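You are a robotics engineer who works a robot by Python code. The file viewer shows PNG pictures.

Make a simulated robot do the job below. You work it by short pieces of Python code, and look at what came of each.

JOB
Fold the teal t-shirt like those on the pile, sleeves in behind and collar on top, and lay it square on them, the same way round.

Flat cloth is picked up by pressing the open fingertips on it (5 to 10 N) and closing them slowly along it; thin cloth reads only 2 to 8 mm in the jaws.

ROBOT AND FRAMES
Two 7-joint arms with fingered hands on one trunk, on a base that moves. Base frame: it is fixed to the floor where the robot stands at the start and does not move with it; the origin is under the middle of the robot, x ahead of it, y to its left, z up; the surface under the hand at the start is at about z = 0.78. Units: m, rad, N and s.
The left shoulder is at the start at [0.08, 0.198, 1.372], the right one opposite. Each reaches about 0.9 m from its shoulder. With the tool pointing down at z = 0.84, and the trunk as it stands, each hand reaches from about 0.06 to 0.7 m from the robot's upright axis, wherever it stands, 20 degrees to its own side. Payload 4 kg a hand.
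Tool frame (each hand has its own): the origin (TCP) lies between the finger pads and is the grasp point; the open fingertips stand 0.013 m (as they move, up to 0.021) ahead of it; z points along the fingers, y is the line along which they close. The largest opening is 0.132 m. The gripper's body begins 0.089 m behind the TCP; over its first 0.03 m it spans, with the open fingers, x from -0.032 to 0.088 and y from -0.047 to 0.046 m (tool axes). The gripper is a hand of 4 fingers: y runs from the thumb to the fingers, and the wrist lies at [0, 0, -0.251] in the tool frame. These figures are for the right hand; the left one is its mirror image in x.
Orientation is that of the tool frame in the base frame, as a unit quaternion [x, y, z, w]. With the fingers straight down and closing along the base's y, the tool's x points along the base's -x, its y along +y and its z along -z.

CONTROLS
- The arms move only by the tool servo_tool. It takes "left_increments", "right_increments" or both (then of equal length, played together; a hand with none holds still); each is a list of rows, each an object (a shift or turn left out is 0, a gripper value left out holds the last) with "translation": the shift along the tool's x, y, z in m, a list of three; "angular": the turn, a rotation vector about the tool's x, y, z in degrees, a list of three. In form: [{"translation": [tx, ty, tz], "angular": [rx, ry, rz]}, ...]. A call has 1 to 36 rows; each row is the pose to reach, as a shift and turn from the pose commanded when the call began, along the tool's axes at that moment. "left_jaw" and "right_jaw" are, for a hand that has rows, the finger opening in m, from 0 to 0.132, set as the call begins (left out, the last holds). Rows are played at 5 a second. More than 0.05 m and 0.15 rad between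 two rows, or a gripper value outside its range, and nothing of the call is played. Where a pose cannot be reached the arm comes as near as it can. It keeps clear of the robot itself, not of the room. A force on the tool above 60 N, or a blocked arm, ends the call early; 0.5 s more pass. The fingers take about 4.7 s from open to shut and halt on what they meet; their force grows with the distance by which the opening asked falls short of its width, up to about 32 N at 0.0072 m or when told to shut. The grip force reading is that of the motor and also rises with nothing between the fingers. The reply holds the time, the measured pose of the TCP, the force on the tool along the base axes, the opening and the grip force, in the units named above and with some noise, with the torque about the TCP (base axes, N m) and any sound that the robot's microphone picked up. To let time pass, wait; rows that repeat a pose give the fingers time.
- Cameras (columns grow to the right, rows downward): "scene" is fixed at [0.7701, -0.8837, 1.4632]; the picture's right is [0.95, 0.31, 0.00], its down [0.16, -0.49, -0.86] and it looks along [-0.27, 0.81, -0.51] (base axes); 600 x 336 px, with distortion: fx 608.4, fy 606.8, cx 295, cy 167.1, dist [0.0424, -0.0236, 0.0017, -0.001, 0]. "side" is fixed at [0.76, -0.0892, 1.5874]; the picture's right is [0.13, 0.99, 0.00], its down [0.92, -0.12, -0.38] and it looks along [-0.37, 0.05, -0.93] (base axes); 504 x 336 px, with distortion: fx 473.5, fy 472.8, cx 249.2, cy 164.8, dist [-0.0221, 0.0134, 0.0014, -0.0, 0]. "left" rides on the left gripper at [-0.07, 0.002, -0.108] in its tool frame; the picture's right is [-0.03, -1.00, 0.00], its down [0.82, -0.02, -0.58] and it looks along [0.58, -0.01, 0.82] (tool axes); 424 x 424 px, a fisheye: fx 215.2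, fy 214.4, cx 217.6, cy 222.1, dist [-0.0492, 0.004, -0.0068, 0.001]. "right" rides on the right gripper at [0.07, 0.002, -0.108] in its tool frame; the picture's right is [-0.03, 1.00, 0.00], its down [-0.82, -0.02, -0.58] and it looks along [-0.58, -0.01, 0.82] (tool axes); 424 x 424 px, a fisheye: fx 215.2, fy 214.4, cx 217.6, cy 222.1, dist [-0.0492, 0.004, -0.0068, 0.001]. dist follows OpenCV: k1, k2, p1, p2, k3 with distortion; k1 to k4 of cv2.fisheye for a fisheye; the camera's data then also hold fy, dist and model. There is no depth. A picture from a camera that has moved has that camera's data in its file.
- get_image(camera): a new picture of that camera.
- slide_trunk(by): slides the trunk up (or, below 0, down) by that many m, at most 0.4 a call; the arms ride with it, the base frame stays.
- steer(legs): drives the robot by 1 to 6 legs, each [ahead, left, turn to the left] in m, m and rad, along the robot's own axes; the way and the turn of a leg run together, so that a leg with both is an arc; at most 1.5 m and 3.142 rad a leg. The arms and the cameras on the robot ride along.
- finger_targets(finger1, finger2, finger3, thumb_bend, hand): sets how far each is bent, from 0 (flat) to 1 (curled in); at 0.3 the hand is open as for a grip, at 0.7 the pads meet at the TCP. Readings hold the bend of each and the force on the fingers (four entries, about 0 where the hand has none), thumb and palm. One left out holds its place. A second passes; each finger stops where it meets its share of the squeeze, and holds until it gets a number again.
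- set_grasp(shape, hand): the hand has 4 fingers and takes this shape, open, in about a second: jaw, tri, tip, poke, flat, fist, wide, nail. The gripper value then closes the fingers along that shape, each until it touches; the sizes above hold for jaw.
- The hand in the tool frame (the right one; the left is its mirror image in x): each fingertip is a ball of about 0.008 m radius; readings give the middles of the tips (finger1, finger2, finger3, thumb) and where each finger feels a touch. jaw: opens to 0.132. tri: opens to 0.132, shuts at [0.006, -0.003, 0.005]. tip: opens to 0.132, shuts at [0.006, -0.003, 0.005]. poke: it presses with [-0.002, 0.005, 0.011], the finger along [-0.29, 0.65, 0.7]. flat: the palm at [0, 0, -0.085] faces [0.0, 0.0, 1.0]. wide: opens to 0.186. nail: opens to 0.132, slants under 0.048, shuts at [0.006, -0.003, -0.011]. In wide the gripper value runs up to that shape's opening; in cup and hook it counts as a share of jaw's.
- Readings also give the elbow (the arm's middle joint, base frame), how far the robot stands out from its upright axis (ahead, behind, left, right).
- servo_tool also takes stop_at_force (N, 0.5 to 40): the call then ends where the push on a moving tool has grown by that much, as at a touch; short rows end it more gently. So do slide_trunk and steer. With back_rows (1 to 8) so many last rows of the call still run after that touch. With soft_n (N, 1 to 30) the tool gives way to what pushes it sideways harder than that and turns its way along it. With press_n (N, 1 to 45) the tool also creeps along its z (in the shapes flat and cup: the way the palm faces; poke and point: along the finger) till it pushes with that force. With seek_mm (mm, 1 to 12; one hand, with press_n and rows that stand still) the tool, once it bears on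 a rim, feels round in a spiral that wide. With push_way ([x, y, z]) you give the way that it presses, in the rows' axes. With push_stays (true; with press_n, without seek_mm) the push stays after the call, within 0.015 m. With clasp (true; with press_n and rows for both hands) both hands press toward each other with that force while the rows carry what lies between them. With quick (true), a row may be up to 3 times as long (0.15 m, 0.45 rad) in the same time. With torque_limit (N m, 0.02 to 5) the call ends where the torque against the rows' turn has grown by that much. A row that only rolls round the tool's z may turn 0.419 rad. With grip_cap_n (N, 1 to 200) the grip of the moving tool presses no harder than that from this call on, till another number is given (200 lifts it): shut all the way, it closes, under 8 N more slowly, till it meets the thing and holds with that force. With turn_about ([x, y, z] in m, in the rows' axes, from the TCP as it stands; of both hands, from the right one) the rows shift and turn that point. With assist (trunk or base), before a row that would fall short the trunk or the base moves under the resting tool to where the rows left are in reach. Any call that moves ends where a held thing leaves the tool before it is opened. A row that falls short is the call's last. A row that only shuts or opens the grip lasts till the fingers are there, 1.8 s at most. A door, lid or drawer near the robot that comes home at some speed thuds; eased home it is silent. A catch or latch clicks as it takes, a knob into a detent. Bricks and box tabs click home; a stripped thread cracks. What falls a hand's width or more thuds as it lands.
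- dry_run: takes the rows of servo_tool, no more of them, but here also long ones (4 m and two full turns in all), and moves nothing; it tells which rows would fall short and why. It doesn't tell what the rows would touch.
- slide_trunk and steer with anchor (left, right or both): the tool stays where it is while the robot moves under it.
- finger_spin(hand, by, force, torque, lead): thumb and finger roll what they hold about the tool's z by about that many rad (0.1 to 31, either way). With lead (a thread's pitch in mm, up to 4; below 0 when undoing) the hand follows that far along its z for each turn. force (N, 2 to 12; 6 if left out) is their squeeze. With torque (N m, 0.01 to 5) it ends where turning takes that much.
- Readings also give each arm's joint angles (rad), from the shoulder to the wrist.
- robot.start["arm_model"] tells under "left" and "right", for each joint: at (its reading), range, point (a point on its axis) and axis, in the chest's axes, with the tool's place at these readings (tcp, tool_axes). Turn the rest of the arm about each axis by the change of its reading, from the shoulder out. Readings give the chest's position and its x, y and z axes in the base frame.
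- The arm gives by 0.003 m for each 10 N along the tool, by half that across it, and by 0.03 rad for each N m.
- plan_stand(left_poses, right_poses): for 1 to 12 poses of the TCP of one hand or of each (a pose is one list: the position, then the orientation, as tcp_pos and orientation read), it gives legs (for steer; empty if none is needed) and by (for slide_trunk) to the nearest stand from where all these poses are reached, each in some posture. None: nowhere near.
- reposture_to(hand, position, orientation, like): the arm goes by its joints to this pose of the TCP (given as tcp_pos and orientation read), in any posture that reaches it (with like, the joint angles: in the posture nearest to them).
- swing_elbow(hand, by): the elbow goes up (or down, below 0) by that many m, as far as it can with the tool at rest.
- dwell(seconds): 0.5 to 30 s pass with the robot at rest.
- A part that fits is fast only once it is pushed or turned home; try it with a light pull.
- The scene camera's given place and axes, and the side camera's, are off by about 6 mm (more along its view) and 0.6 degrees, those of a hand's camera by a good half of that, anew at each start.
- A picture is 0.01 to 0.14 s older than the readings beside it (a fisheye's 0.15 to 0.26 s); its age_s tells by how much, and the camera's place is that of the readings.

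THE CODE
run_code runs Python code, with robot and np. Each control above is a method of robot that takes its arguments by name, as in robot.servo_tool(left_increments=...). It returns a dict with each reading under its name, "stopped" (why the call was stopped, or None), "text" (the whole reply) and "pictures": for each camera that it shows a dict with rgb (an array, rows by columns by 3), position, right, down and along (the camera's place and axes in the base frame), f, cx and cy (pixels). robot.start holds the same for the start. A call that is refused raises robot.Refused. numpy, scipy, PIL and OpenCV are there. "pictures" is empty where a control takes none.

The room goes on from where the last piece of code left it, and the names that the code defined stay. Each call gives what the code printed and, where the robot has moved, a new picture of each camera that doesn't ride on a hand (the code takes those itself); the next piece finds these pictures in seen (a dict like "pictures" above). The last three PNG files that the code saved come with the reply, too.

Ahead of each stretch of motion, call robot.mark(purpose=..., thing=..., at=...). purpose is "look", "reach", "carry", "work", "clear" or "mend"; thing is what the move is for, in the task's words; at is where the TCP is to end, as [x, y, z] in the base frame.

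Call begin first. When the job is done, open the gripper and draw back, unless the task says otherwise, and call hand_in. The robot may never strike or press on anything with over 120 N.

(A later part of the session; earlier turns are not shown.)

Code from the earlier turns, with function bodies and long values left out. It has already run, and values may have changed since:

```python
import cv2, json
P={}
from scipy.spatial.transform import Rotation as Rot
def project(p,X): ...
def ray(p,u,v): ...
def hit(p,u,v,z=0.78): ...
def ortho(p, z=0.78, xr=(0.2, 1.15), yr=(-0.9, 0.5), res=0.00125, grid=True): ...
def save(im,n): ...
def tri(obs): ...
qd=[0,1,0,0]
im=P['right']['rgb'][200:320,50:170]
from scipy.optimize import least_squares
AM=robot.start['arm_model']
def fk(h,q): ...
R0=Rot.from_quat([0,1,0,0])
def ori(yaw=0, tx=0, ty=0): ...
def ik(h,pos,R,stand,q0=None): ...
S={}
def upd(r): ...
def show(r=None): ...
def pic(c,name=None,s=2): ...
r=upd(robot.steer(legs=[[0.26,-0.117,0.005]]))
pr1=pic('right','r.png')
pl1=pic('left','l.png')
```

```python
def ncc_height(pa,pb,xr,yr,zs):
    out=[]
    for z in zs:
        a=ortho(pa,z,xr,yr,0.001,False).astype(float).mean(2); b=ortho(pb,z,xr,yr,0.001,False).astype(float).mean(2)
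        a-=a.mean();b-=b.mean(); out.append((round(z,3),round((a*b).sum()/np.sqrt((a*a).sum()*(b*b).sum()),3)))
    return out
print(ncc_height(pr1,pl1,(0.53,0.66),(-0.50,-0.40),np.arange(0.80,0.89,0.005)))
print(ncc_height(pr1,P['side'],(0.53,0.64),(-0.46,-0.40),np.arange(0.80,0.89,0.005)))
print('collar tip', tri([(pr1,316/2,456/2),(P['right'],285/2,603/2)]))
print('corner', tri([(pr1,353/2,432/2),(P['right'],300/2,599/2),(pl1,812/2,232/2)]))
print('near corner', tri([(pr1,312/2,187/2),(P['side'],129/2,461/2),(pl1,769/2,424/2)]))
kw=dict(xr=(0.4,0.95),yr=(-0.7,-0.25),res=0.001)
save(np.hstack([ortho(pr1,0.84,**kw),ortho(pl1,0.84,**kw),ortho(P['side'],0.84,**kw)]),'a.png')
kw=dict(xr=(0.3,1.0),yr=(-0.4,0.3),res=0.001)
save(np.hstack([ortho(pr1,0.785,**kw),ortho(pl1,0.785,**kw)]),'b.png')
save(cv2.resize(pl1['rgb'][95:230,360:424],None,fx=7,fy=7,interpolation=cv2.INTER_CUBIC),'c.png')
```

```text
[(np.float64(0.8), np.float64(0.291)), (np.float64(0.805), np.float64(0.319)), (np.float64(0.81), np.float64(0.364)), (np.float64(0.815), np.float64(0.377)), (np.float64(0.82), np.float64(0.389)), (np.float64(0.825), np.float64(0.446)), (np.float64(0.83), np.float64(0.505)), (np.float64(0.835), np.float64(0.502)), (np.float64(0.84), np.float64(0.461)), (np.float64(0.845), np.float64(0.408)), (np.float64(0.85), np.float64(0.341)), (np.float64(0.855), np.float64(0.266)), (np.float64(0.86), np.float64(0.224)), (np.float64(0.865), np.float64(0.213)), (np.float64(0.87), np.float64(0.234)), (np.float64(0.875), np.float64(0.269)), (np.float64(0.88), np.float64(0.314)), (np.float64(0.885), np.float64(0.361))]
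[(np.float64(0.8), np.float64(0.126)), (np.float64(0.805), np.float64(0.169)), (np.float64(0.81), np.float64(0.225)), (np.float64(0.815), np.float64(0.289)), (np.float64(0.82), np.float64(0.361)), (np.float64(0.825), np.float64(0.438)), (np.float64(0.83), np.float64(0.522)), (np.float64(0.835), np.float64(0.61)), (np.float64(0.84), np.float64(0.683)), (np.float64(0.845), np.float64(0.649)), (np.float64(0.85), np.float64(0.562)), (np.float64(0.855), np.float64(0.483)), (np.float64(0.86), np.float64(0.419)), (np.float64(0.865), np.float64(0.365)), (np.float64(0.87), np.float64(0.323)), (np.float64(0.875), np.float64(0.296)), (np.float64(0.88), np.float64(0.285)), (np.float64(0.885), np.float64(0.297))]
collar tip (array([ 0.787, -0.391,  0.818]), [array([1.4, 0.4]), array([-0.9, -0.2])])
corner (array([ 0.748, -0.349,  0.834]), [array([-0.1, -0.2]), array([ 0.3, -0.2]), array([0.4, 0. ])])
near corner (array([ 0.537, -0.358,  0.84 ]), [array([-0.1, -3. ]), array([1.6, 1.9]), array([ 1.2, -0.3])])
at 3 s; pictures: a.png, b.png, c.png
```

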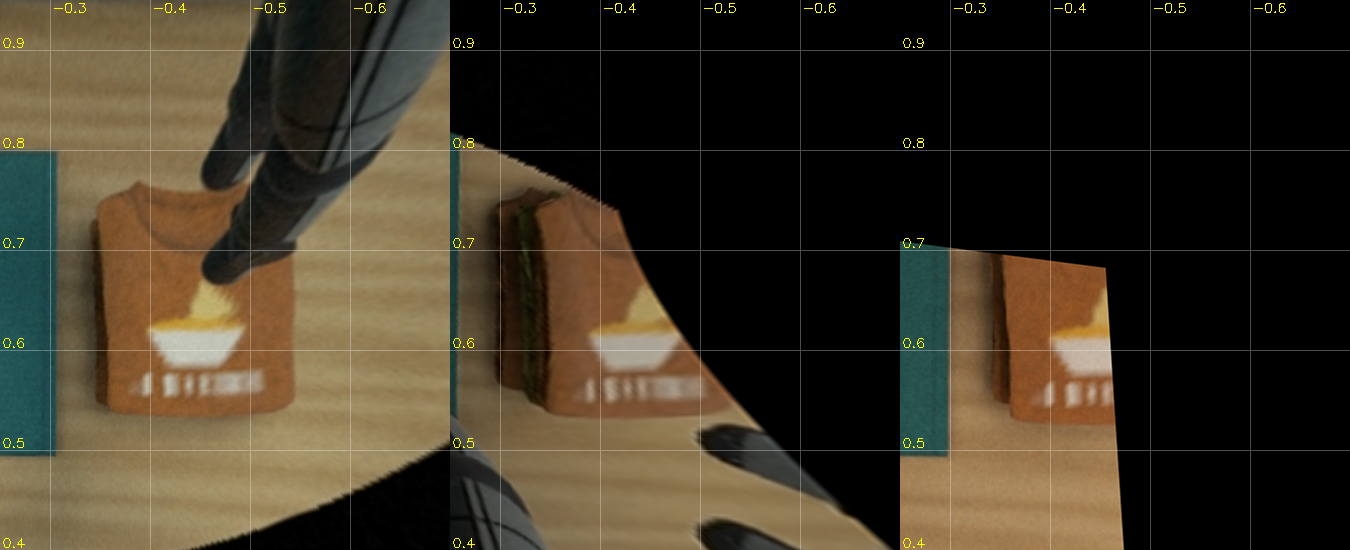

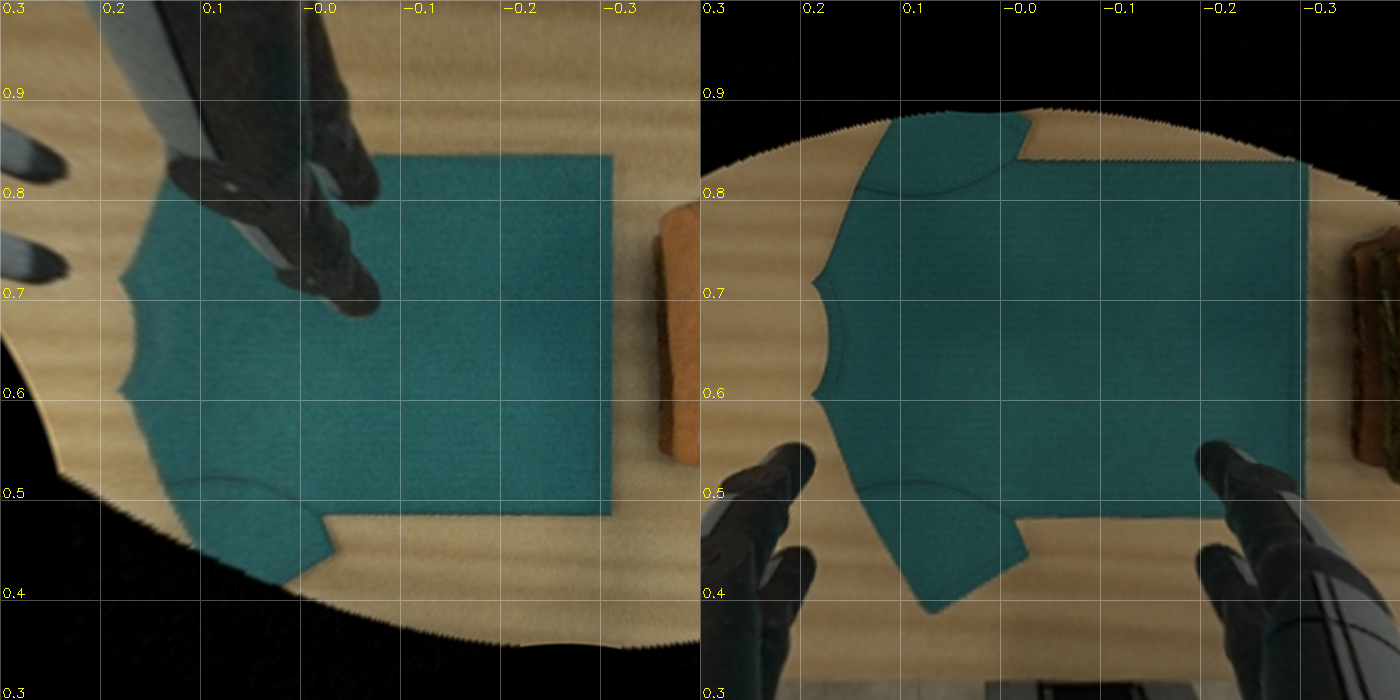

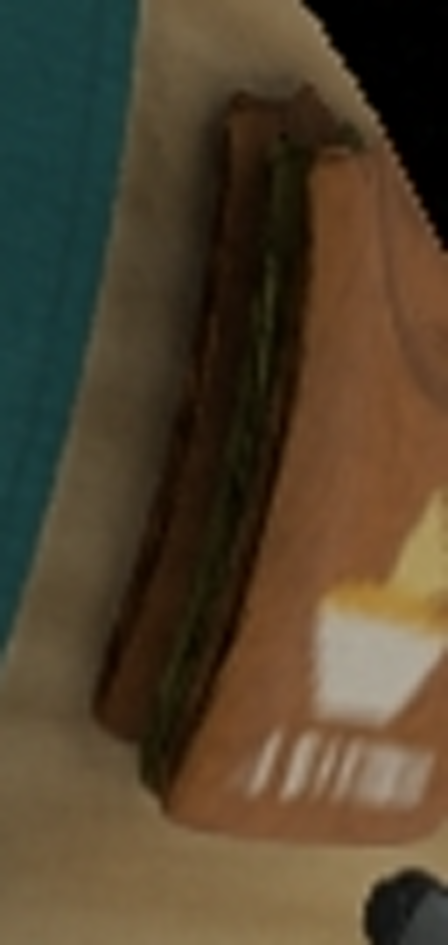

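```python
from scipy.spatial.transform import Slerp
from scipy.interpolate import CubicSpline, PchipInterpolator
def cur(h): return np.array(S[h+'_tcp_pos'],float),Rot.from_quat(S[h+'_orientation'])
def to_rows(h,poses):
    p0,Q0=cur(h)
    return [{'translation':Q0.inv().apply(np.array(p)-p0).tolist(),'angular':np.degrees((Q0.inv()*R).as_rotvec()).tolist()} for p,R in poses]
def ease(t): return 0.5-0.5*np.cos(np.pi*t)
def path(h,keys,n,start=None,knots=None,ez=True):
    # smooth path from the present pose through keys [(pos,R),...]
    ks=[start or cur(h)]+[(np.array(p,float),R) for p,R in keys]
    Pp=np.array([k[0] for k in ks]); RR=Rot.concatenate([k[1] for k in ks])
    if knots is None:
        d=np.linalg.norm(np.diff(Pp,axis=0),axis=1)+0.15*(RR[:-1].inv()*RR[1:]).magnitude()+1e-6
        s=np.r_[0,np.cumsum(d)]; s/=s[-1]
    else: s=np.array(knots,float)
    f=PchipInterpolator(s,Pp); sl=Slerp(s,RR)
    t=np.arange(1,n+1)/n
    if ez: t=0.3*t+0.7*ease(t)
    t=np.clip(t,0,1)
    return [(f(u),sl(u)) for u in t]
def go(L=None,Rr=None,dry=False,**kw):
    a={}
    if L is not None: a['left_increments']=to_rows('left',L)
    if Rr is not None: a['right_increments']=to_rows('right',Rr)
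    if dry:
        r=robot.dry_run(**a); print(r['text']); return r
    r=upd(robot.servo_tool(**a,**kw)); show(r)
    extra=[l for l in r['text'].split('\n') if not l.startswith(('left_','right_','clock','trunk travel','robot x','stands out','chest'))]
    if extra: print('   ',extra)
    return r
def tcp_for(pt,R,side=+1,zt=0.012):
    # TCP that puts the middle of one pair of tip balls (tool x = side*0.018) at pt
    return np.array(pt,float)-R.apply([side*0.018,0,zt])
Rf=ori(0,20)
gl=tcp_for([0.905,0.048,0.793+0.03],Rf); gr=tcp_for([0.831,-0.266,0.793+0.03],Rf)
print(gl,gr)
L=path('left',[(gl+[-0.04,0,0.06],Rf),(gl,Rf)],16); Rr=path('right',[(gr+[-0.03,0,0.07],Rf),(gr,Rf)],16)
go(L,Rr,dry=True)
Re=ori(0,45)
go([(gl,Rf),(gl-[0,0,0.03],Rf),(np.array([0.76,0.05,0.93]),ori(0,32)),(np.array([0.62,0.05,0.825]),Re)],[(gr,Rf),(gr-[0,0,0.03],Rf),(np.array([0.76,-0.24,0.87]),ori(0,32)),(np.array([0.70,-0.24,0.825]),Re)],dry=True)
```

```text
[0.918 0.048 0.84 ] [ 0.844 -0.266  0.84 ]
every row is in reach
left fingertips at the last pose, as now bent (base frame): [[0.935, 0.123, 0.843], [0.901, 0.123, 0.831], [0.902, -0.025, 0.831], [0.935, -0.025, 0.843]]
right fingertips at the last pose, as now bent (base frame): [[0.827, -0.192, 0.831], [0.861, -0.192, 0.843], [0.861, -0.34, 0.843], [0.827, -0.34, 0.831]]
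every row is in reach
left fingertips at the last pose, as now bent (base frame): [[0.635, 0.124, 0.835], [0.61, 0.124, 0.809], [0.61, -0.024, 0.809], [0.635, -0.024, 0.835]]
right fingertips at the last pose, as now bent (base frame): [[0.69, -0.166, 0.81], [0.715, -0.166, 0.835], [0.715, -0.314, 0.835], [0.69, -0.314, 0.81]]
at 3 s; pictures: scene, side
```

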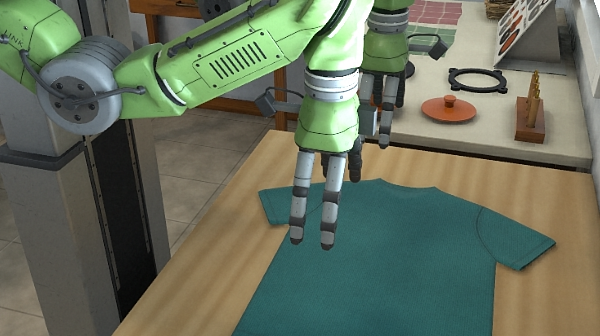

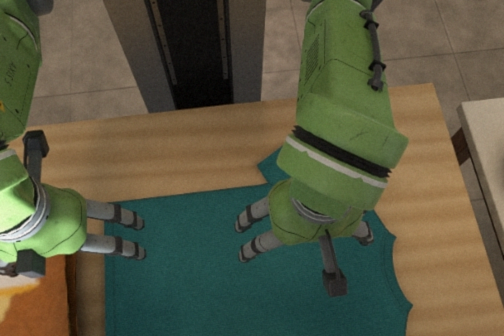

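```python
robot.mark(purpose='reach',thing='far sleeve and far hem corner of the teal t-shirt',at=gl.tolist())
r=go(L,Rr,left_jaw=0.046,right_jaw=0.05)
print(r['left_fingertips'],r['right_fingertips'])
def tips(h):
    p,R=cur(h); return p+R.apply(np.array(S[h+'_fingertips']))
def overlay(p,pts,s=2,col=(255,0,0)):
    im=cv2.resize(p['rgb'],None,fx=s,fy=s,interpolation=cv2.INTER_CUBIC)
    for u,v in project(p,pts): cv2.circle(im,(int((u+.5)*s),int((v+.5)*s)),3,col,-1)
    return im
for h in('left','right'):
    T=tips(h); print(h,T); G=T.copy(); G[:,2]=0.785
    p=pic(h); P[h+'2']=p; save(overlay(p,np.vstack([T,G])),h[0]+'.png')
```

```text
t 7.1 stopped None base [0.2609, -0.116, 0.006] chest [0.265, -0.1173, 1.369]
  left [0.917 0.048 0.841] z [ 0.344 -0.004 -0.939] y [-0.001  1.    -0.004] F [-0.1, 0.2, -1.0] gap 0.0444 gf 0.0 ff [0.0, 0.1, 0.0, 0.0, 0.0, 0.1] q [-0.072, 0.218, 0.597, 0.75, 2.707, 1.436, -1.913]
  right [ 0.843 -0.266  0.841] z [ 0.343  0.002 -0.939] y [-0.     1.     0.002] F [-0.9, -0.4, 2.2] gap 0.0508 gf 0.0 ff [0.1, 0.0, 0.0, 0.0, 0.0, 0.0] q [-0.11, -0.023, 0.511, 1.229, 2.611, 1.635, 1.199]
    ["left joints allow a turn about the tool's z of: [1.047, -4.887]", "right joints allow a turn about the tool's z of: [1.745, -4.189]"]
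[[-0.0186, 0.0298, 0.0047], [0.0181, 0.0303, 0.0053], [0.018, -0.0302, 0.0058], [-0.0172, -0.0309, 0.006]] [[0.0184, 0.0334, 0.0049], [-0.0182, 0.0328, 0.0053], [-0.0183, -0.0322, 0.0048], [0.0179, -0.0331, 0.0052]]
left [[0.936 0.078 0.843]
 [0.902 0.079 0.83 ]
 [0.902 0.018 0.83 ]
 [0.935 0.018 0.842]]
right [[ 0.827 -0.232  0.83 ]
 [ 0.862 -0.233  0.842]
 [ 0.862 -0.298  0.843]
 [ 0.828 -0.299  0.83 ]]
at 7 s; pictures: scene, side, l.png, r.png
```

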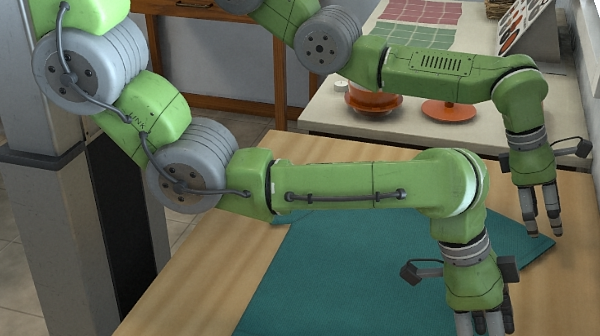

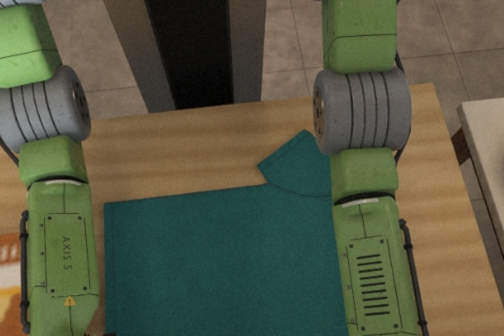

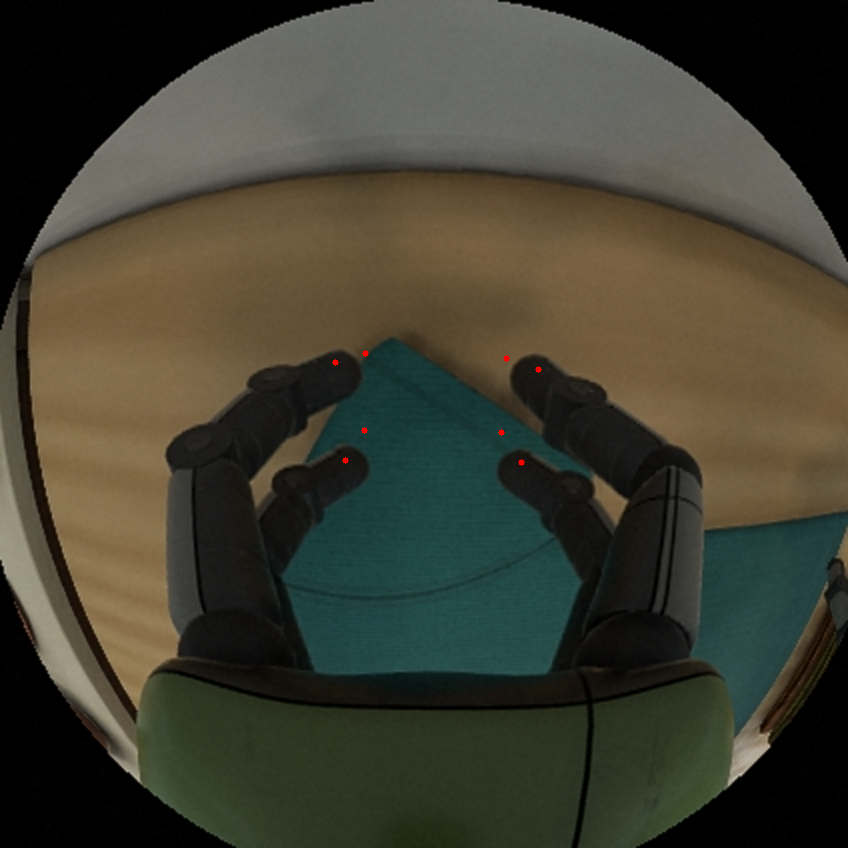

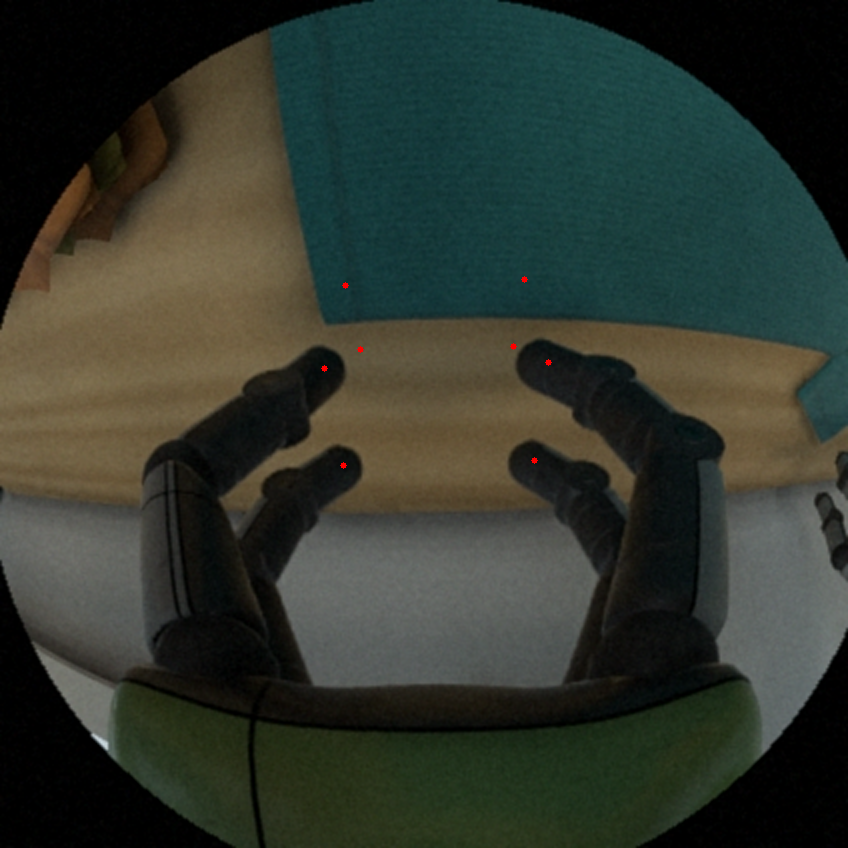

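```python
pl,_=cur('left'); pr,_=cur('right')
tl=pl+[0.003,0.003,-0.033]; tr=pr+[0.006,0.001,-0.033]
robot.mark(purpose='reach',thing='far sleeve and far hem corner of the teal t-shirt',at=tl.tolist())
r=go(path('left',[(tl,Rf)],5),path('right',[(tr,Rf)],5))
def still(h,n): return [cur(h)]*n
def down_way(h): return cur(h)[1].inv().apply([0,0,-1]).tolist()
r=go(still('left',6),still('right',6),press_n=7,push_way=down_way('left'))
print(tips('left'),tips('right'))
for h in('left','right'): pic(h,h[0]+'.png')
```

```text
t 8.5 stopped None base [0.2609, -0.116, 0.006] chest [0.2651, -0.1175, 1.3679]
  left [0.92  0.051 0.808] z [ 0.341  0.004 -0.94 ] y [-0.001  1.     0.004] F [-0.8, 1.6, 0.6] gap 0.0444 gf 0.1 ff [0.0, 0.1, 0.0, 0.1, 0.0, 0.0] q [-0.068, 0.298, 0.475, 0.7, 2.744, 1.325, -1.874]
  right [ 0.849 -0.265  0.809] z [ 0.343  0.002 -0.939] y [-0.     1.     0.002] F [-0.9, -1.2, 2.2] gap 0.0508 gf 0.0 ff [0.1, 0.0, 0.0, 0.1, 0.0, 0.1] q [-0.11, 0.007, 0.501, 1.101, 2.667, 1.496, 1.258]
    ["left joints allow a turn about the tool's z of: [1.047, -4.887]", "right joints allow a turn about the tool's z of: [1.745, -4.363]"]
t 10.2 stopped None base [0.2608, -0.116, 0.006] chest [0.263, -0.1176, 1.3681]
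  left [0.92  0.052 0.801] z [ 0.343  0.    -0.939] y [0. 1. 0.] F [-1.3, 1.3, 8.2] gap 0.0444 gf 0.1 ff [0.1, 0.7, 0.3, 0.1, 0.1, 0.0] q [-0.065, 0.325, 0.442, 0.677, 2.759, 1.286, -1.864]
  right [ 0.849 -0.265  0.801] z [ 0.344  0.002 -0.939] y [-0.     1.     0.002] F [-2.9, 0.9, 3.7] gap 0.0508 gf 0.0 ff [0.1, 0.1, 0.0, 0.0, 0.1, 0.0] q [-0.11, 0.021, 0.48, 1.084, 2.679, 1.464, 1.271]
    ["left joints allow a turn about the tool's z of: [1.222, -4.887]", "right joints allow a turn about the tool's z of: [1.745, -4.363]"]
[[0.94  0.082 0.803]
 [0.905 0.082 0.79 ]
 [0.905 0.021 0.79 ]
 [0.939 0.021 0.802]] [[ 0.833 -0.233  0.791]
 [ 0.868 -0.232  0.803]
 [ 0.867 -0.297  0.803]
 [ 0.834 -0.298  0.79 ]]
at 10 s; pictures: scene, side, l.png, r.png
```

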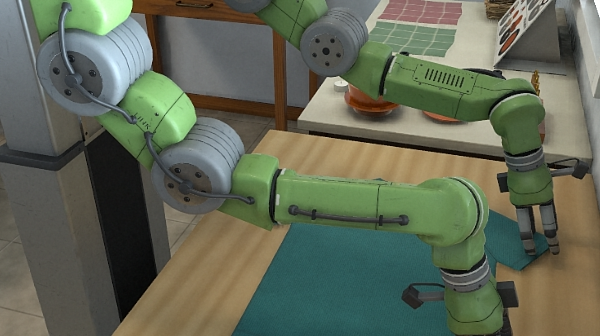

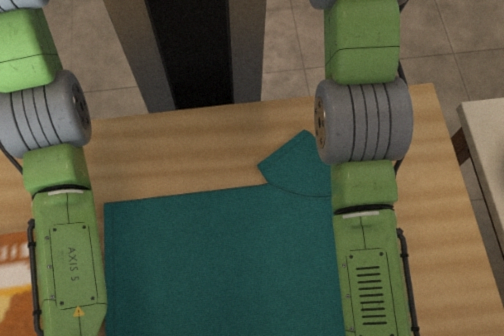

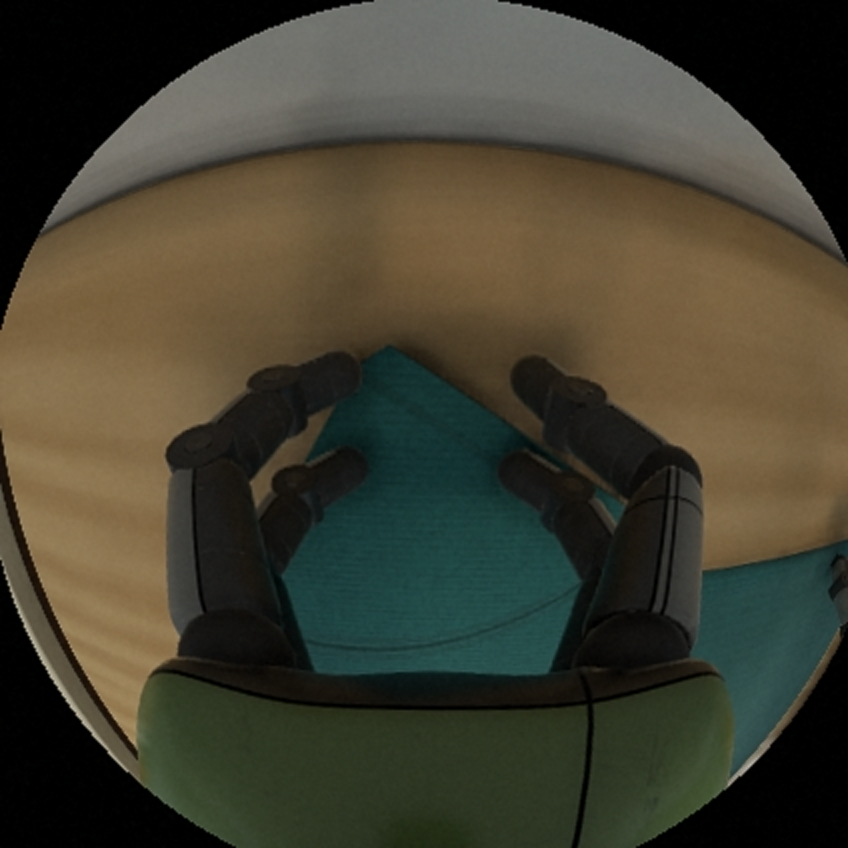

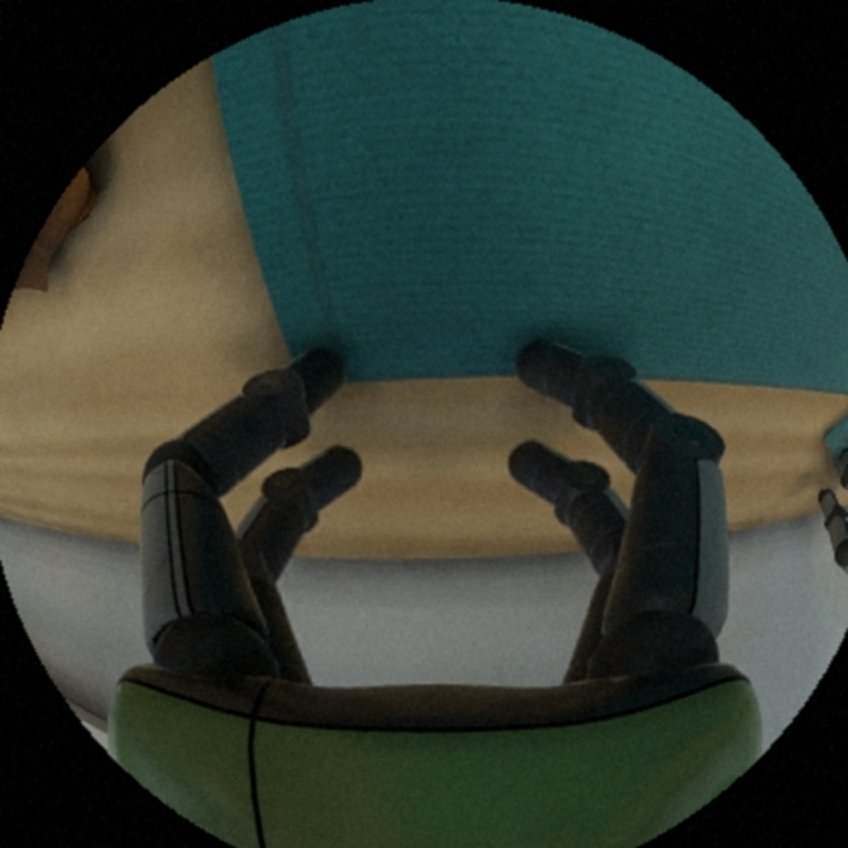

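```python
robot.mark(purpose='work',thing='pinch far sleeve and hem corner of the teal t-shirt',at=(cur('right')[0]+[0,0.022,0]).tolist())
r=go(None,still('right',4),press_n=8,push_way=down_way('right'))
if r['right_force'][2]>5:
    pr,Qr=cur('right')
    rows=[(pr+[0,min(0.022,0.0028*(i+1)),0],Qr) for i in range(12)]
    r=go(still('left',12),rows,press_n=7,push_way=down_way('left'),left_jaw=0,right_jaw=0)
print(tips('left'),tips('right'))
for h in('left','right'): pic(h,h[0]+'.png')
```

```text
t 11.3 stopped None base [0.2608, -0.116, 0.006] chest [0.2621, -0.1175, 1.3718]
  left [0.921 0.052 0.801] z [ 0.343  0.    -0.939] y [0. 1. 0.] F [-2.4, 1.7, 7.5] gap 0.0444 gf 0.0 ff [0.0, 0.1, 0.8, 0.0, 0.0, 0.0] q [-0.066, 0.337, 0.435, 0.653, 2.766, 1.267, -1.857]
  right [ 0.849 -0.265  0.802] z [ 0.344  0.002 -0.939] y [-0.002  1.     0.002] F [-2.5, -0.2, 8.9] gap 0.049 gf 0.1 ff [0.0, 0.0, 0.1, 0.0, 0.0, 0.1] q [-0.11, 0.028, 0.469, 1.073, 2.684, 1.449, 1.276]
    ["right joints allow a turn about the tool's z of: [1.745, -4.363]"]
t 14.3 stopped None base [0.2608, -0.116, 0.006] chest [0.2627, -0.1174, 1.3717]
  left [0.921 0.052 0.802] z [ 0.343  0.002 -0.939] y [-0.     1.     0.002] F [-1.2, 1.4, 6.9] gap 0.0 gf 28.9 ff [0.0, 0.1, 0.1, 0.1, 0.0, 0.0] q [-0.066, 0.332, 0.438, 0.656, 2.763, 1.269, -1.857]
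  right [ 0.85  -0.243  0.801] z [ 0.344  0.002 -0.939] y [-0.     1.     0.002] F [-1.4, -0.8, 6.9] gap 0.0 gf 32.3 ff [0.1, 0.0, 0.0, 0.1, 0.0, 0.0] q [-0.161, 0.045, 0.461, 1.063, 2.665, 1.447, 1.333]
    ["left joints allow a turn about the tool's z of: [1.222, -4.887]", "right joints allow a turn about the tool's z of: [1.571, -4.363]"]
[[0.94  0.059 0.801]
 [0.905 0.059 0.791]
 [0.906 0.042 0.791]
 [0.939 0.048 0.802]] [[ 0.833 -0.231  0.79 ]
 [ 0.869 -0.239  0.803]
 [ 0.868 -0.246  0.803]
 [ 0.834 -0.248  0.79 ]]
at 15 s; pictures: scene, side, l.png, r.png
```

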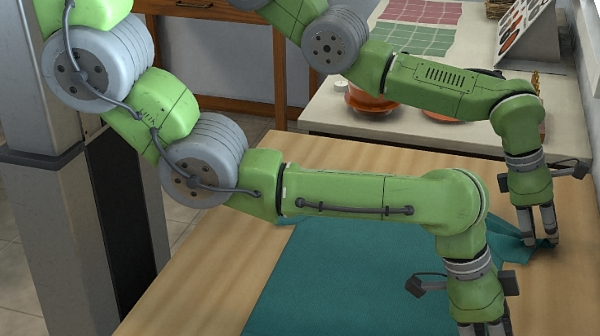

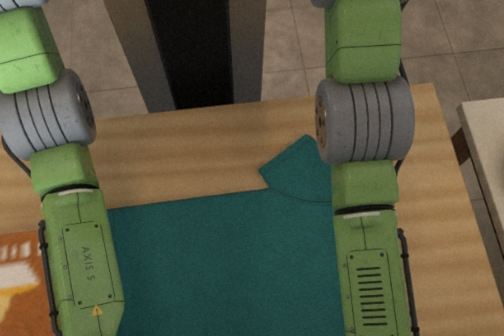

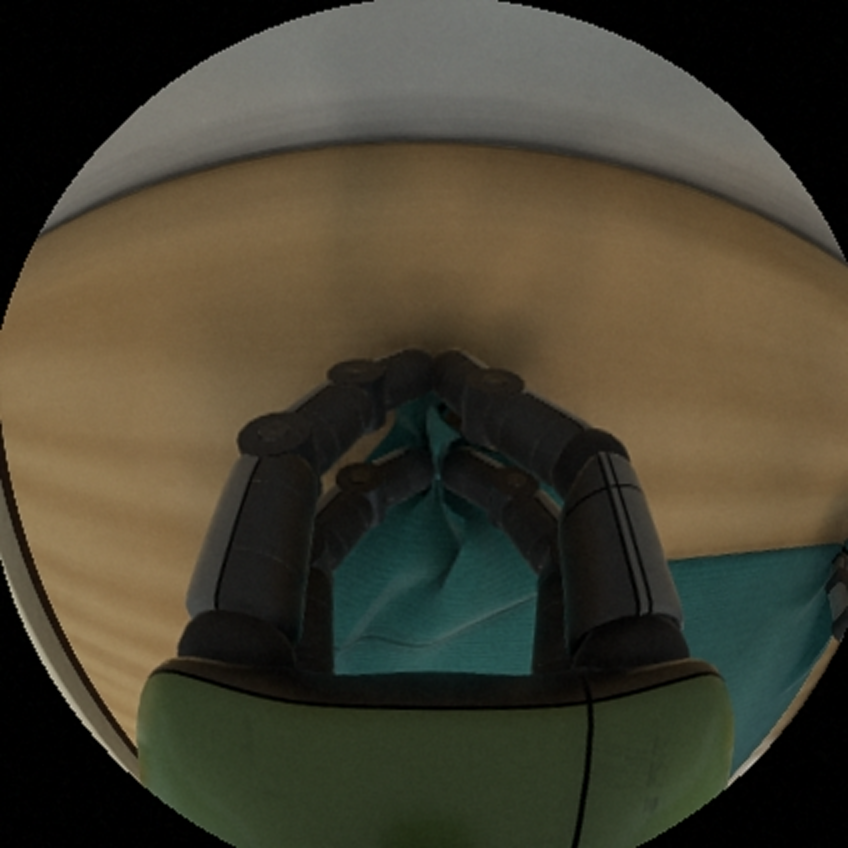

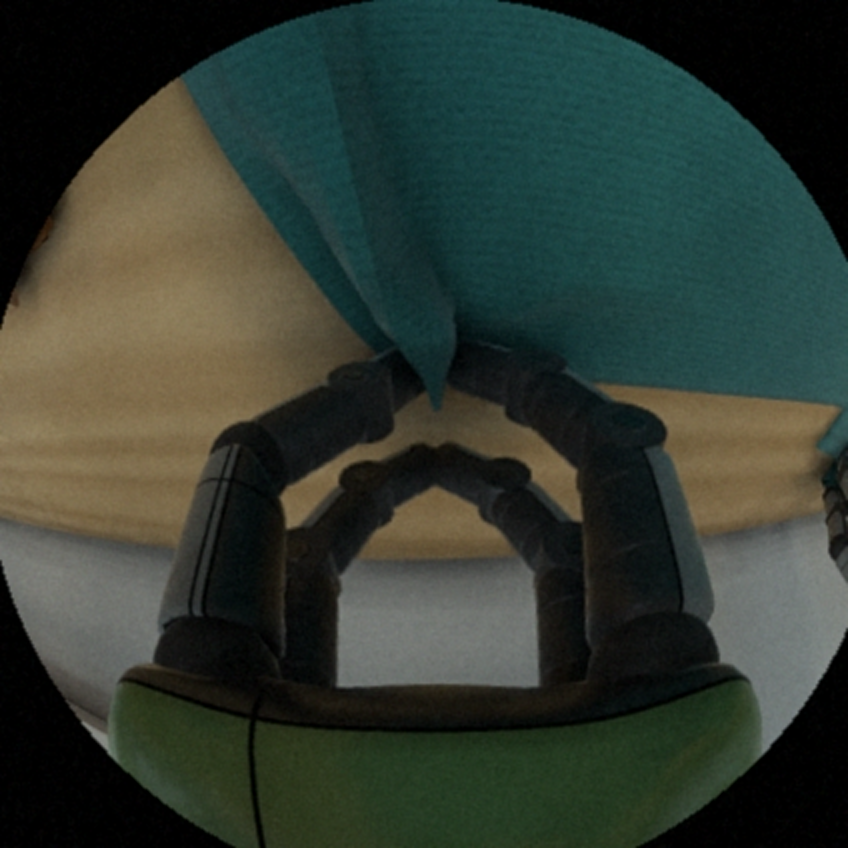

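```python
ZT=0.782
def corr(p,dp,dr):
    q=dict(p); R=Rot.from_rotvec(dr)
    q['position']=p['position']+dp
    for k in('right','down','along'): q[k]=R.apply(p[k])
    return q
# reference points from the hand cameras
ref={}
ref['hem_near']=(hit(pr1,388/2-.25,119/2-.25,ZT)+hit(P['right'],289/2-.25,406/2-.25,ZT))/2
ref['hem_far']=hit(P['right2'],326/2-.25,323/2-.25,ZT)
ref['sl_near']=hit(pl1,365/2-.25,497/2-.25,ZT)
ref['cuff_near']=hit(pl1,457/2-.25,457/2-.25,ZT)
ref['pit_near']=hit(pl1,444/2-.25,426/2-.25,ZT)
ref['col_near']=hit(pl1,223/2-.25,307/2-.25,ZT)
ref['col_far']=hit(pl1,213/2-.25,188/2-.25,ZT)
ref['sl_far']=hit(P['left2'],392/2-.25,337/2-.25,ZT)
ref['pit_far']=hit(pl1,463/2-.25,40/2-.25,ZT)
ref['tab']=hit(P['left'],202/2-.25,341/2-.25,0.78)
for k,v in ref.items(): print(k,v)
obs={'side':{'hem_near':(208,407),'sl_near':(610,260),'cuff_near':(514,331),'pit_near':(536,367),'col_near':(792,474),'col_far':(826,611),'tab':(864,166)},
     'scene':{'sl_near':(516,382),'cuff_near':(541,450),'pit_near':(581,448),'col_near':(760,356),'col_far':(870,374),'sl_far':(1112,485),'pit_far':(993,523),'tab':(541,260)}}
CAL={}
for c in obs:
    X=np.array([ref[k] for k in obs[c]]); U=np.array(list(obs[c].values()))/2-.25
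    f=lambda v:np.r_[(project(corr(P[c],v[:3],v[3:]),X)-U).ravel()/1.5,v[:3]/0.007,v[3:]/0.0105]
    s=least_squares(f,np.zeros(6)); CAL[c]=s.x; print(c,s.x,s.fun[:-6]*1.5)
def fixed(c):
    p=pic(c); v=CAL[c]; return corr(p,v[:3],v[3:])
def look(name='a.png',z=ZT,xr=(0.33,0.98),yr=(-0.42,0.28),cams=('side','scene'),res=0.001):
    ims=[ortho(fixed(c) if c in CAL else pic(c),z,xr,yr,res) for c in cams]
    save(np.hstack(ims),name)
look()
look('b.png',cams=('left','right'))
```

```text
hem_near [ 0.485 -0.31   0.782]
hem_far [ 0.848 -0.311  0.782]
sl_near [0.384 0.068 0.782]
cuff_near [ 0.443 -0.029  0.782]
pit_near [ 0.48  -0.015  0.782]
col_near [0.605 0.19  0.782]
col_far [0.719 0.19  0.782]
sl_far [0.943 0.067 0.782]
pit_far [ 0.841 -0.016  0.782]
tab [0.312 0.337 0.78 ]
side [ 0.001  0.002 -0.003  0.003 -0.004  0.007] [-0.693  1.734 -0.047  0.45   0.767 -0.548  0.535 -0.665 -0.005 -0.34  -0.814 -0.911  0.554  0.587]
scene [-0.     0.002 -0.006 -0.005  0.008 -0.01 ] [ 1.219  0.998 -0.127 -0.276  1.194 -0.356 -0.787 -0.018 -0.009 -0.211  0.725  0.934 -1.983  0.093 -0.055 -1.022]
at 18 s; pictures: a.png, b.png
```

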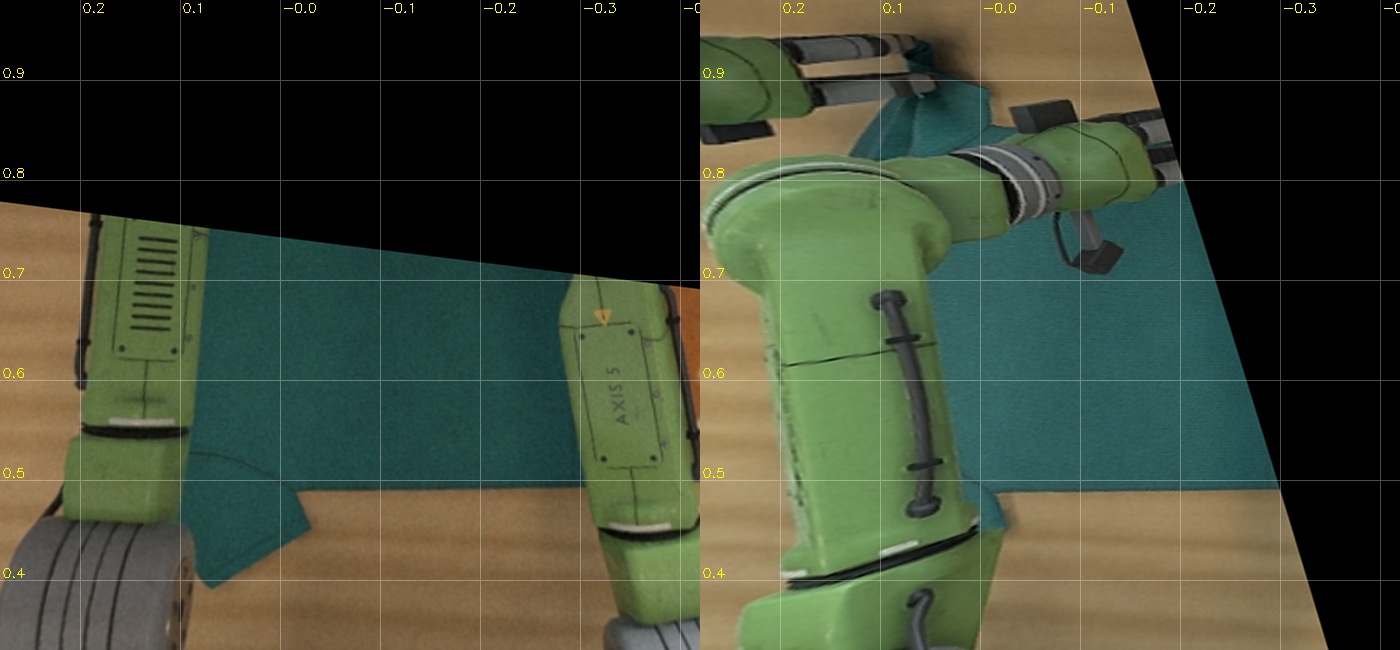

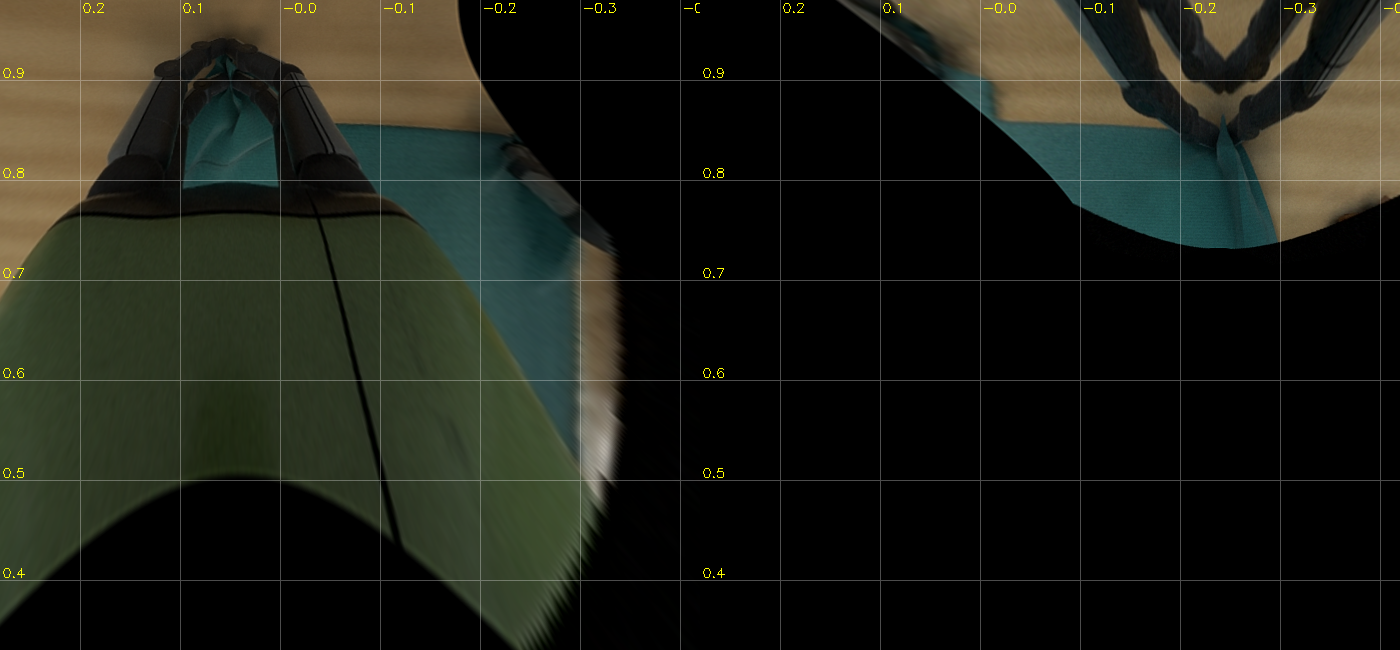

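```python
def pinch_pt(h,side=+1):
    p,R=cur(h); return p+R.apply([side*0.018,0,0.005])
def arc(h,end,H,R1,n,side=+1):
    a=pinch_pt(h,side); R_0=cur(h)[1]; sl=Slerp([0,1],Rot.concatenate([R_0,R1])); out=[]
    for i in range(1,n+1):
        t=i/n; u=0.5*t+0.5*ease(t)
        w=0.35*u+0.65*ease(u)
        p=a+(np.array(end)-a)*w+np.array([0,0,H*np.sin(np.pi*u)])
        R=sl(min(u,1)); out.append((tcp_for(p,R,side,0.005),R))
    return out
Re=ori(0,33)
L=arc('left',[0.634,0.051,0.806],0.10,Re,18); Rr=arc('right',[0.707,-0.252,0.804],0.048,Re,18)
robot.mark(purpose='work',thing='fold far side and sleeve of the teal t-shirt in',at=L[-1][0].tolist())
r=go(L,Rr)
look(); 
for h in('left','right'): pic(h,h[0]+'.png')
```

```text
t 22.8 stopped None base [0.2608, -0.116, 0.006] chest [0.2619, -0.1173, 1.3717]
  left [0.645 0.051 0.816] z [ 0.543  0.001 -0.84 ] y [0.003 1.    0.003] F [-0.1, 0.9, 0.1] gap 0.0 gf 32.2 ff [0.0, 0.1, 0.0, 0.0, 0.1, 0.0] q [-0.182, -0.871, 0.651, 1.696, 2.733, 1.068, -1.642]
  right [ 0.718 -0.252  0.816] z [ 0.541  0.    -0.841] y [0. 1. 0.] F [-2.3, 0.2, 2.5] gap 0.0 gf 31.7 ff [0.1, 0.0, 0.0, 0.0, 0.0, 0.0] q [-0.25, -0.548, 0.503, 1.632, 2.644, 1.215, 1.538]
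    ["left joints allow a turn about the tool's z of: [1.396, -4.538]", "right joints allow a turn about the tool's z of: [1.396, -4.538]"]
at 25 s; pictures: scene, side, a.png, l.png, r.png
```

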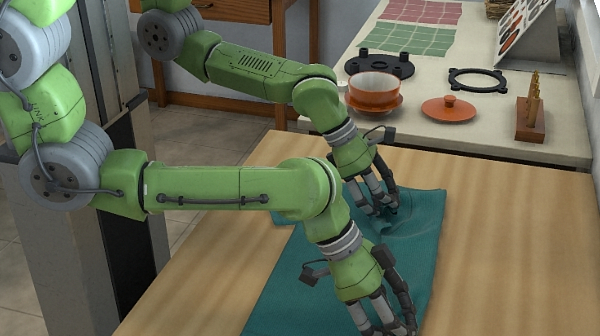

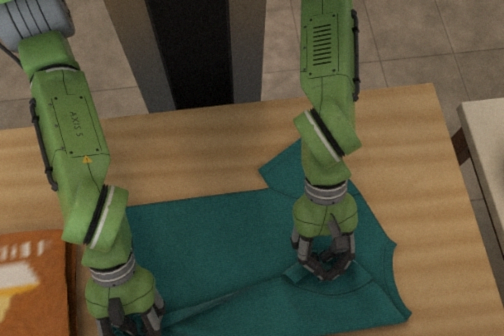

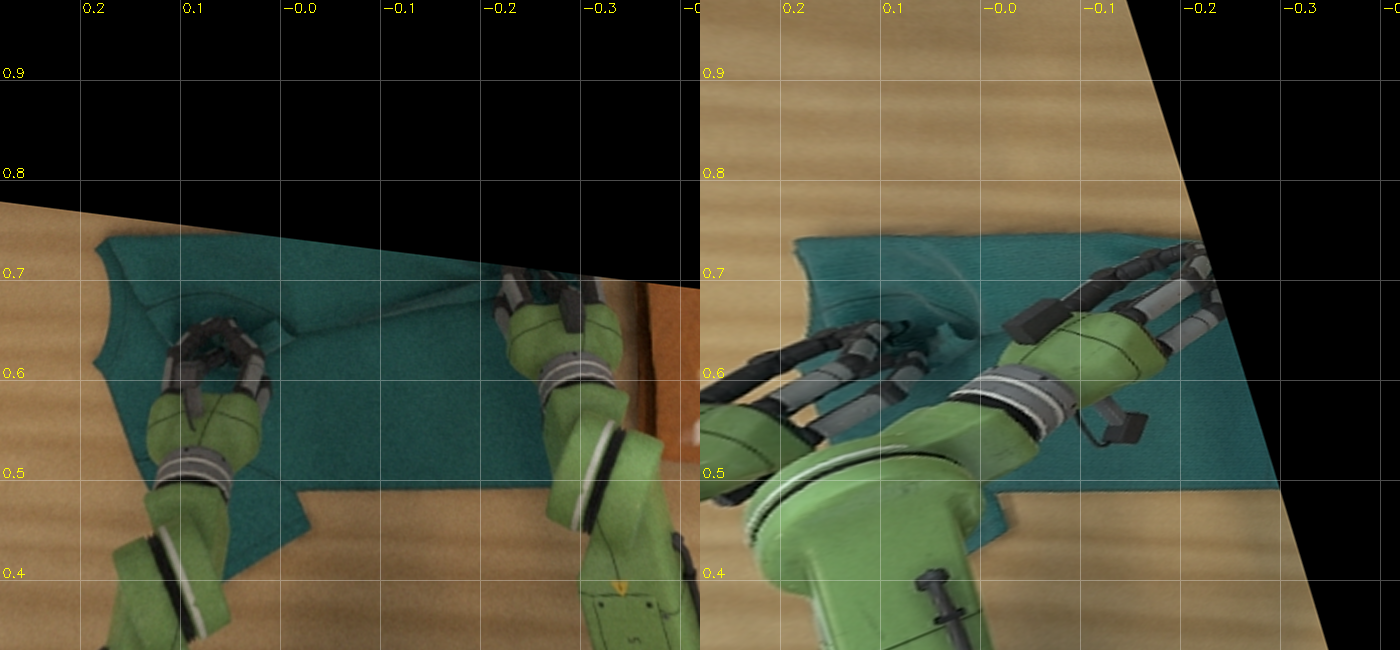

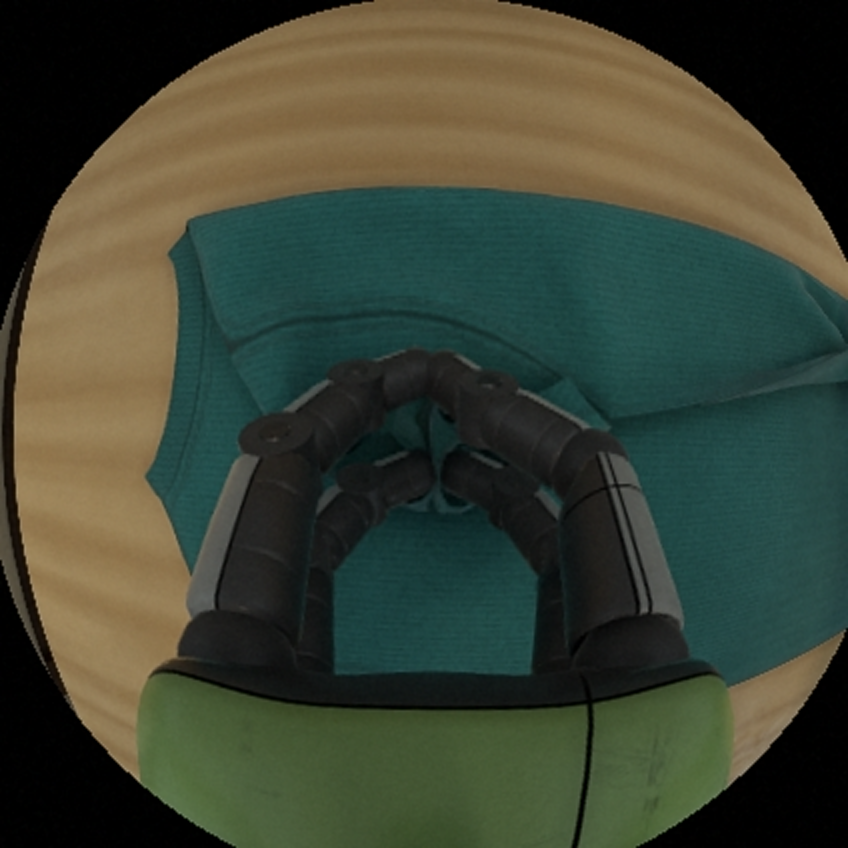

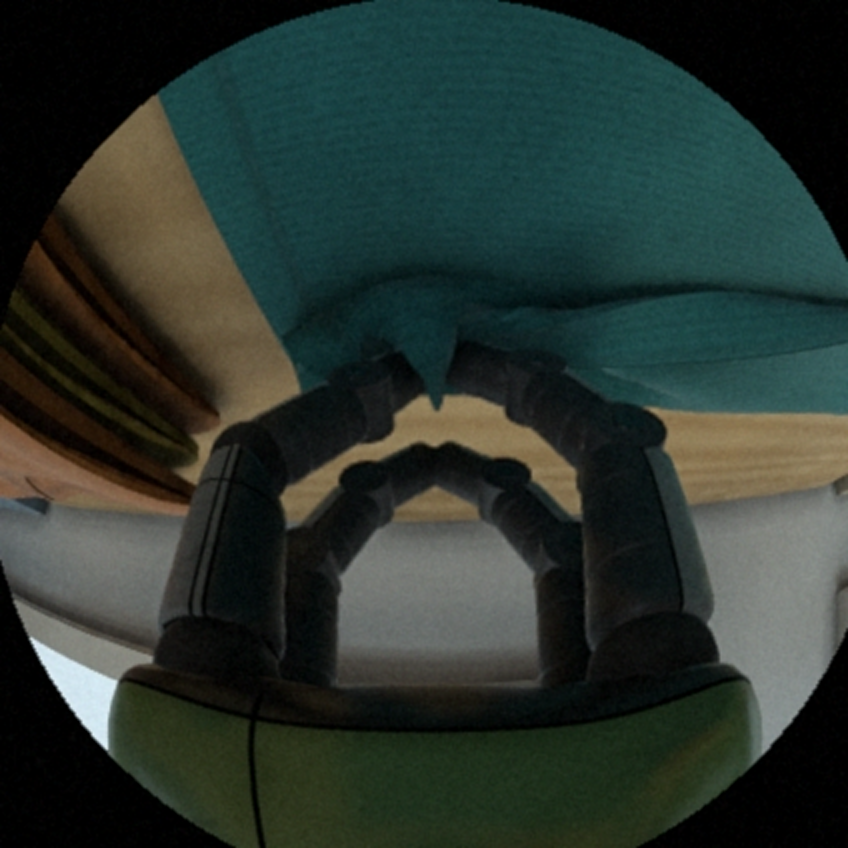

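```python
def ppath(h,keys,n,side=+1,knots=None):
    # path of the pinching pair through keys [(pt,R)]
    ps=path(h,keys,n,start=(pinch_pt(h,side),cur(h)[1]),knots=knots)
    return [(tcp_for(p,R,side,0.005),R) for p,R in ps]
kn=[0,0.24,0.5,0.72,1]
L=ppath('left',[([0.715,0.051,0.885],ori(0,33)),([0.805,0.051,0.892],ori(0,33)),([0.745,0.051,0.880],ori(0,40)),([0.686,0.051,0.808],ori(0,50))],22,knots=kn)
Rr=ppath('right',[([0.738,-0.252,0.835],ori(0,33)),([0.783,-0.252,0.842],ori(0,33)),([0.757,-0.252,0.835],ori(0,38)),([0.731,-0.252,0.807],ori(0,44))],22,knots=kn)
d=go(L,Rr,dry=True)
if 'every row is in reach' in d['text']:
    robot.mark(purpose='mend',thing='far side fold of the teal t-shirt',at=L[-1][0].tolist())
    r=go(L,Rr)
    look()
    for h in('left','right'): pic(h,h[0]+'.png')
```

```text
every row is in reach
left fingertips at the last pose, as now bent (base frame): [[0.711, 0.057, 0.834], [0.686, 0.057, 0.808], [0.686, 0.042, 0.807], [0.71, 0.049, 0.835]]
right fingertips at the last pose, as now bent (base frame): [[0.732, -0.242, 0.806], [0.757, -0.248, 0.831], [0.757, -0.256, 0.831], [0.732, -0.258, 0.806]]
t 31.6 stopped None base [0.2608, -0.116, 0.006] chest [0.2619, -0.1173, 1.3717]
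  left [0.693 0.05  0.825] z [ 0.767 -0.002 -0.642] y [ 0.001  1.    -0.002] F [0.8, 1.7, 0.2] gap 0.0 gf 32.6 ff [0.0, 0.0, 0.1, 0.0, 0.0, 0.0] q [-0.192, -0.777, 0.497, 1.655, 2.702, 0.613, -1.361]
  right [ 0.741 -0.252  0.823] z [ 0.695 -0.003 -0.719] y [ 0.004  1.    -0.   ] F [-0.6, -2.0, 1.8] gap 0.0 gf 31.9 ff [0.0, 0.0, 0.0, 0.0, 0.1, 0.0] q [-0.265, -0.539, 0.414, 1.641, 2.628, 0.915, 1.724]
    ["left joints allow a turn about the tool's z of: [1.92, -4.363]", "right joints allow a turn about the tool's z of: [1.222, -4.887]"]
at 33 s; pictures: scene, side, a.png, l.png, r.png
```

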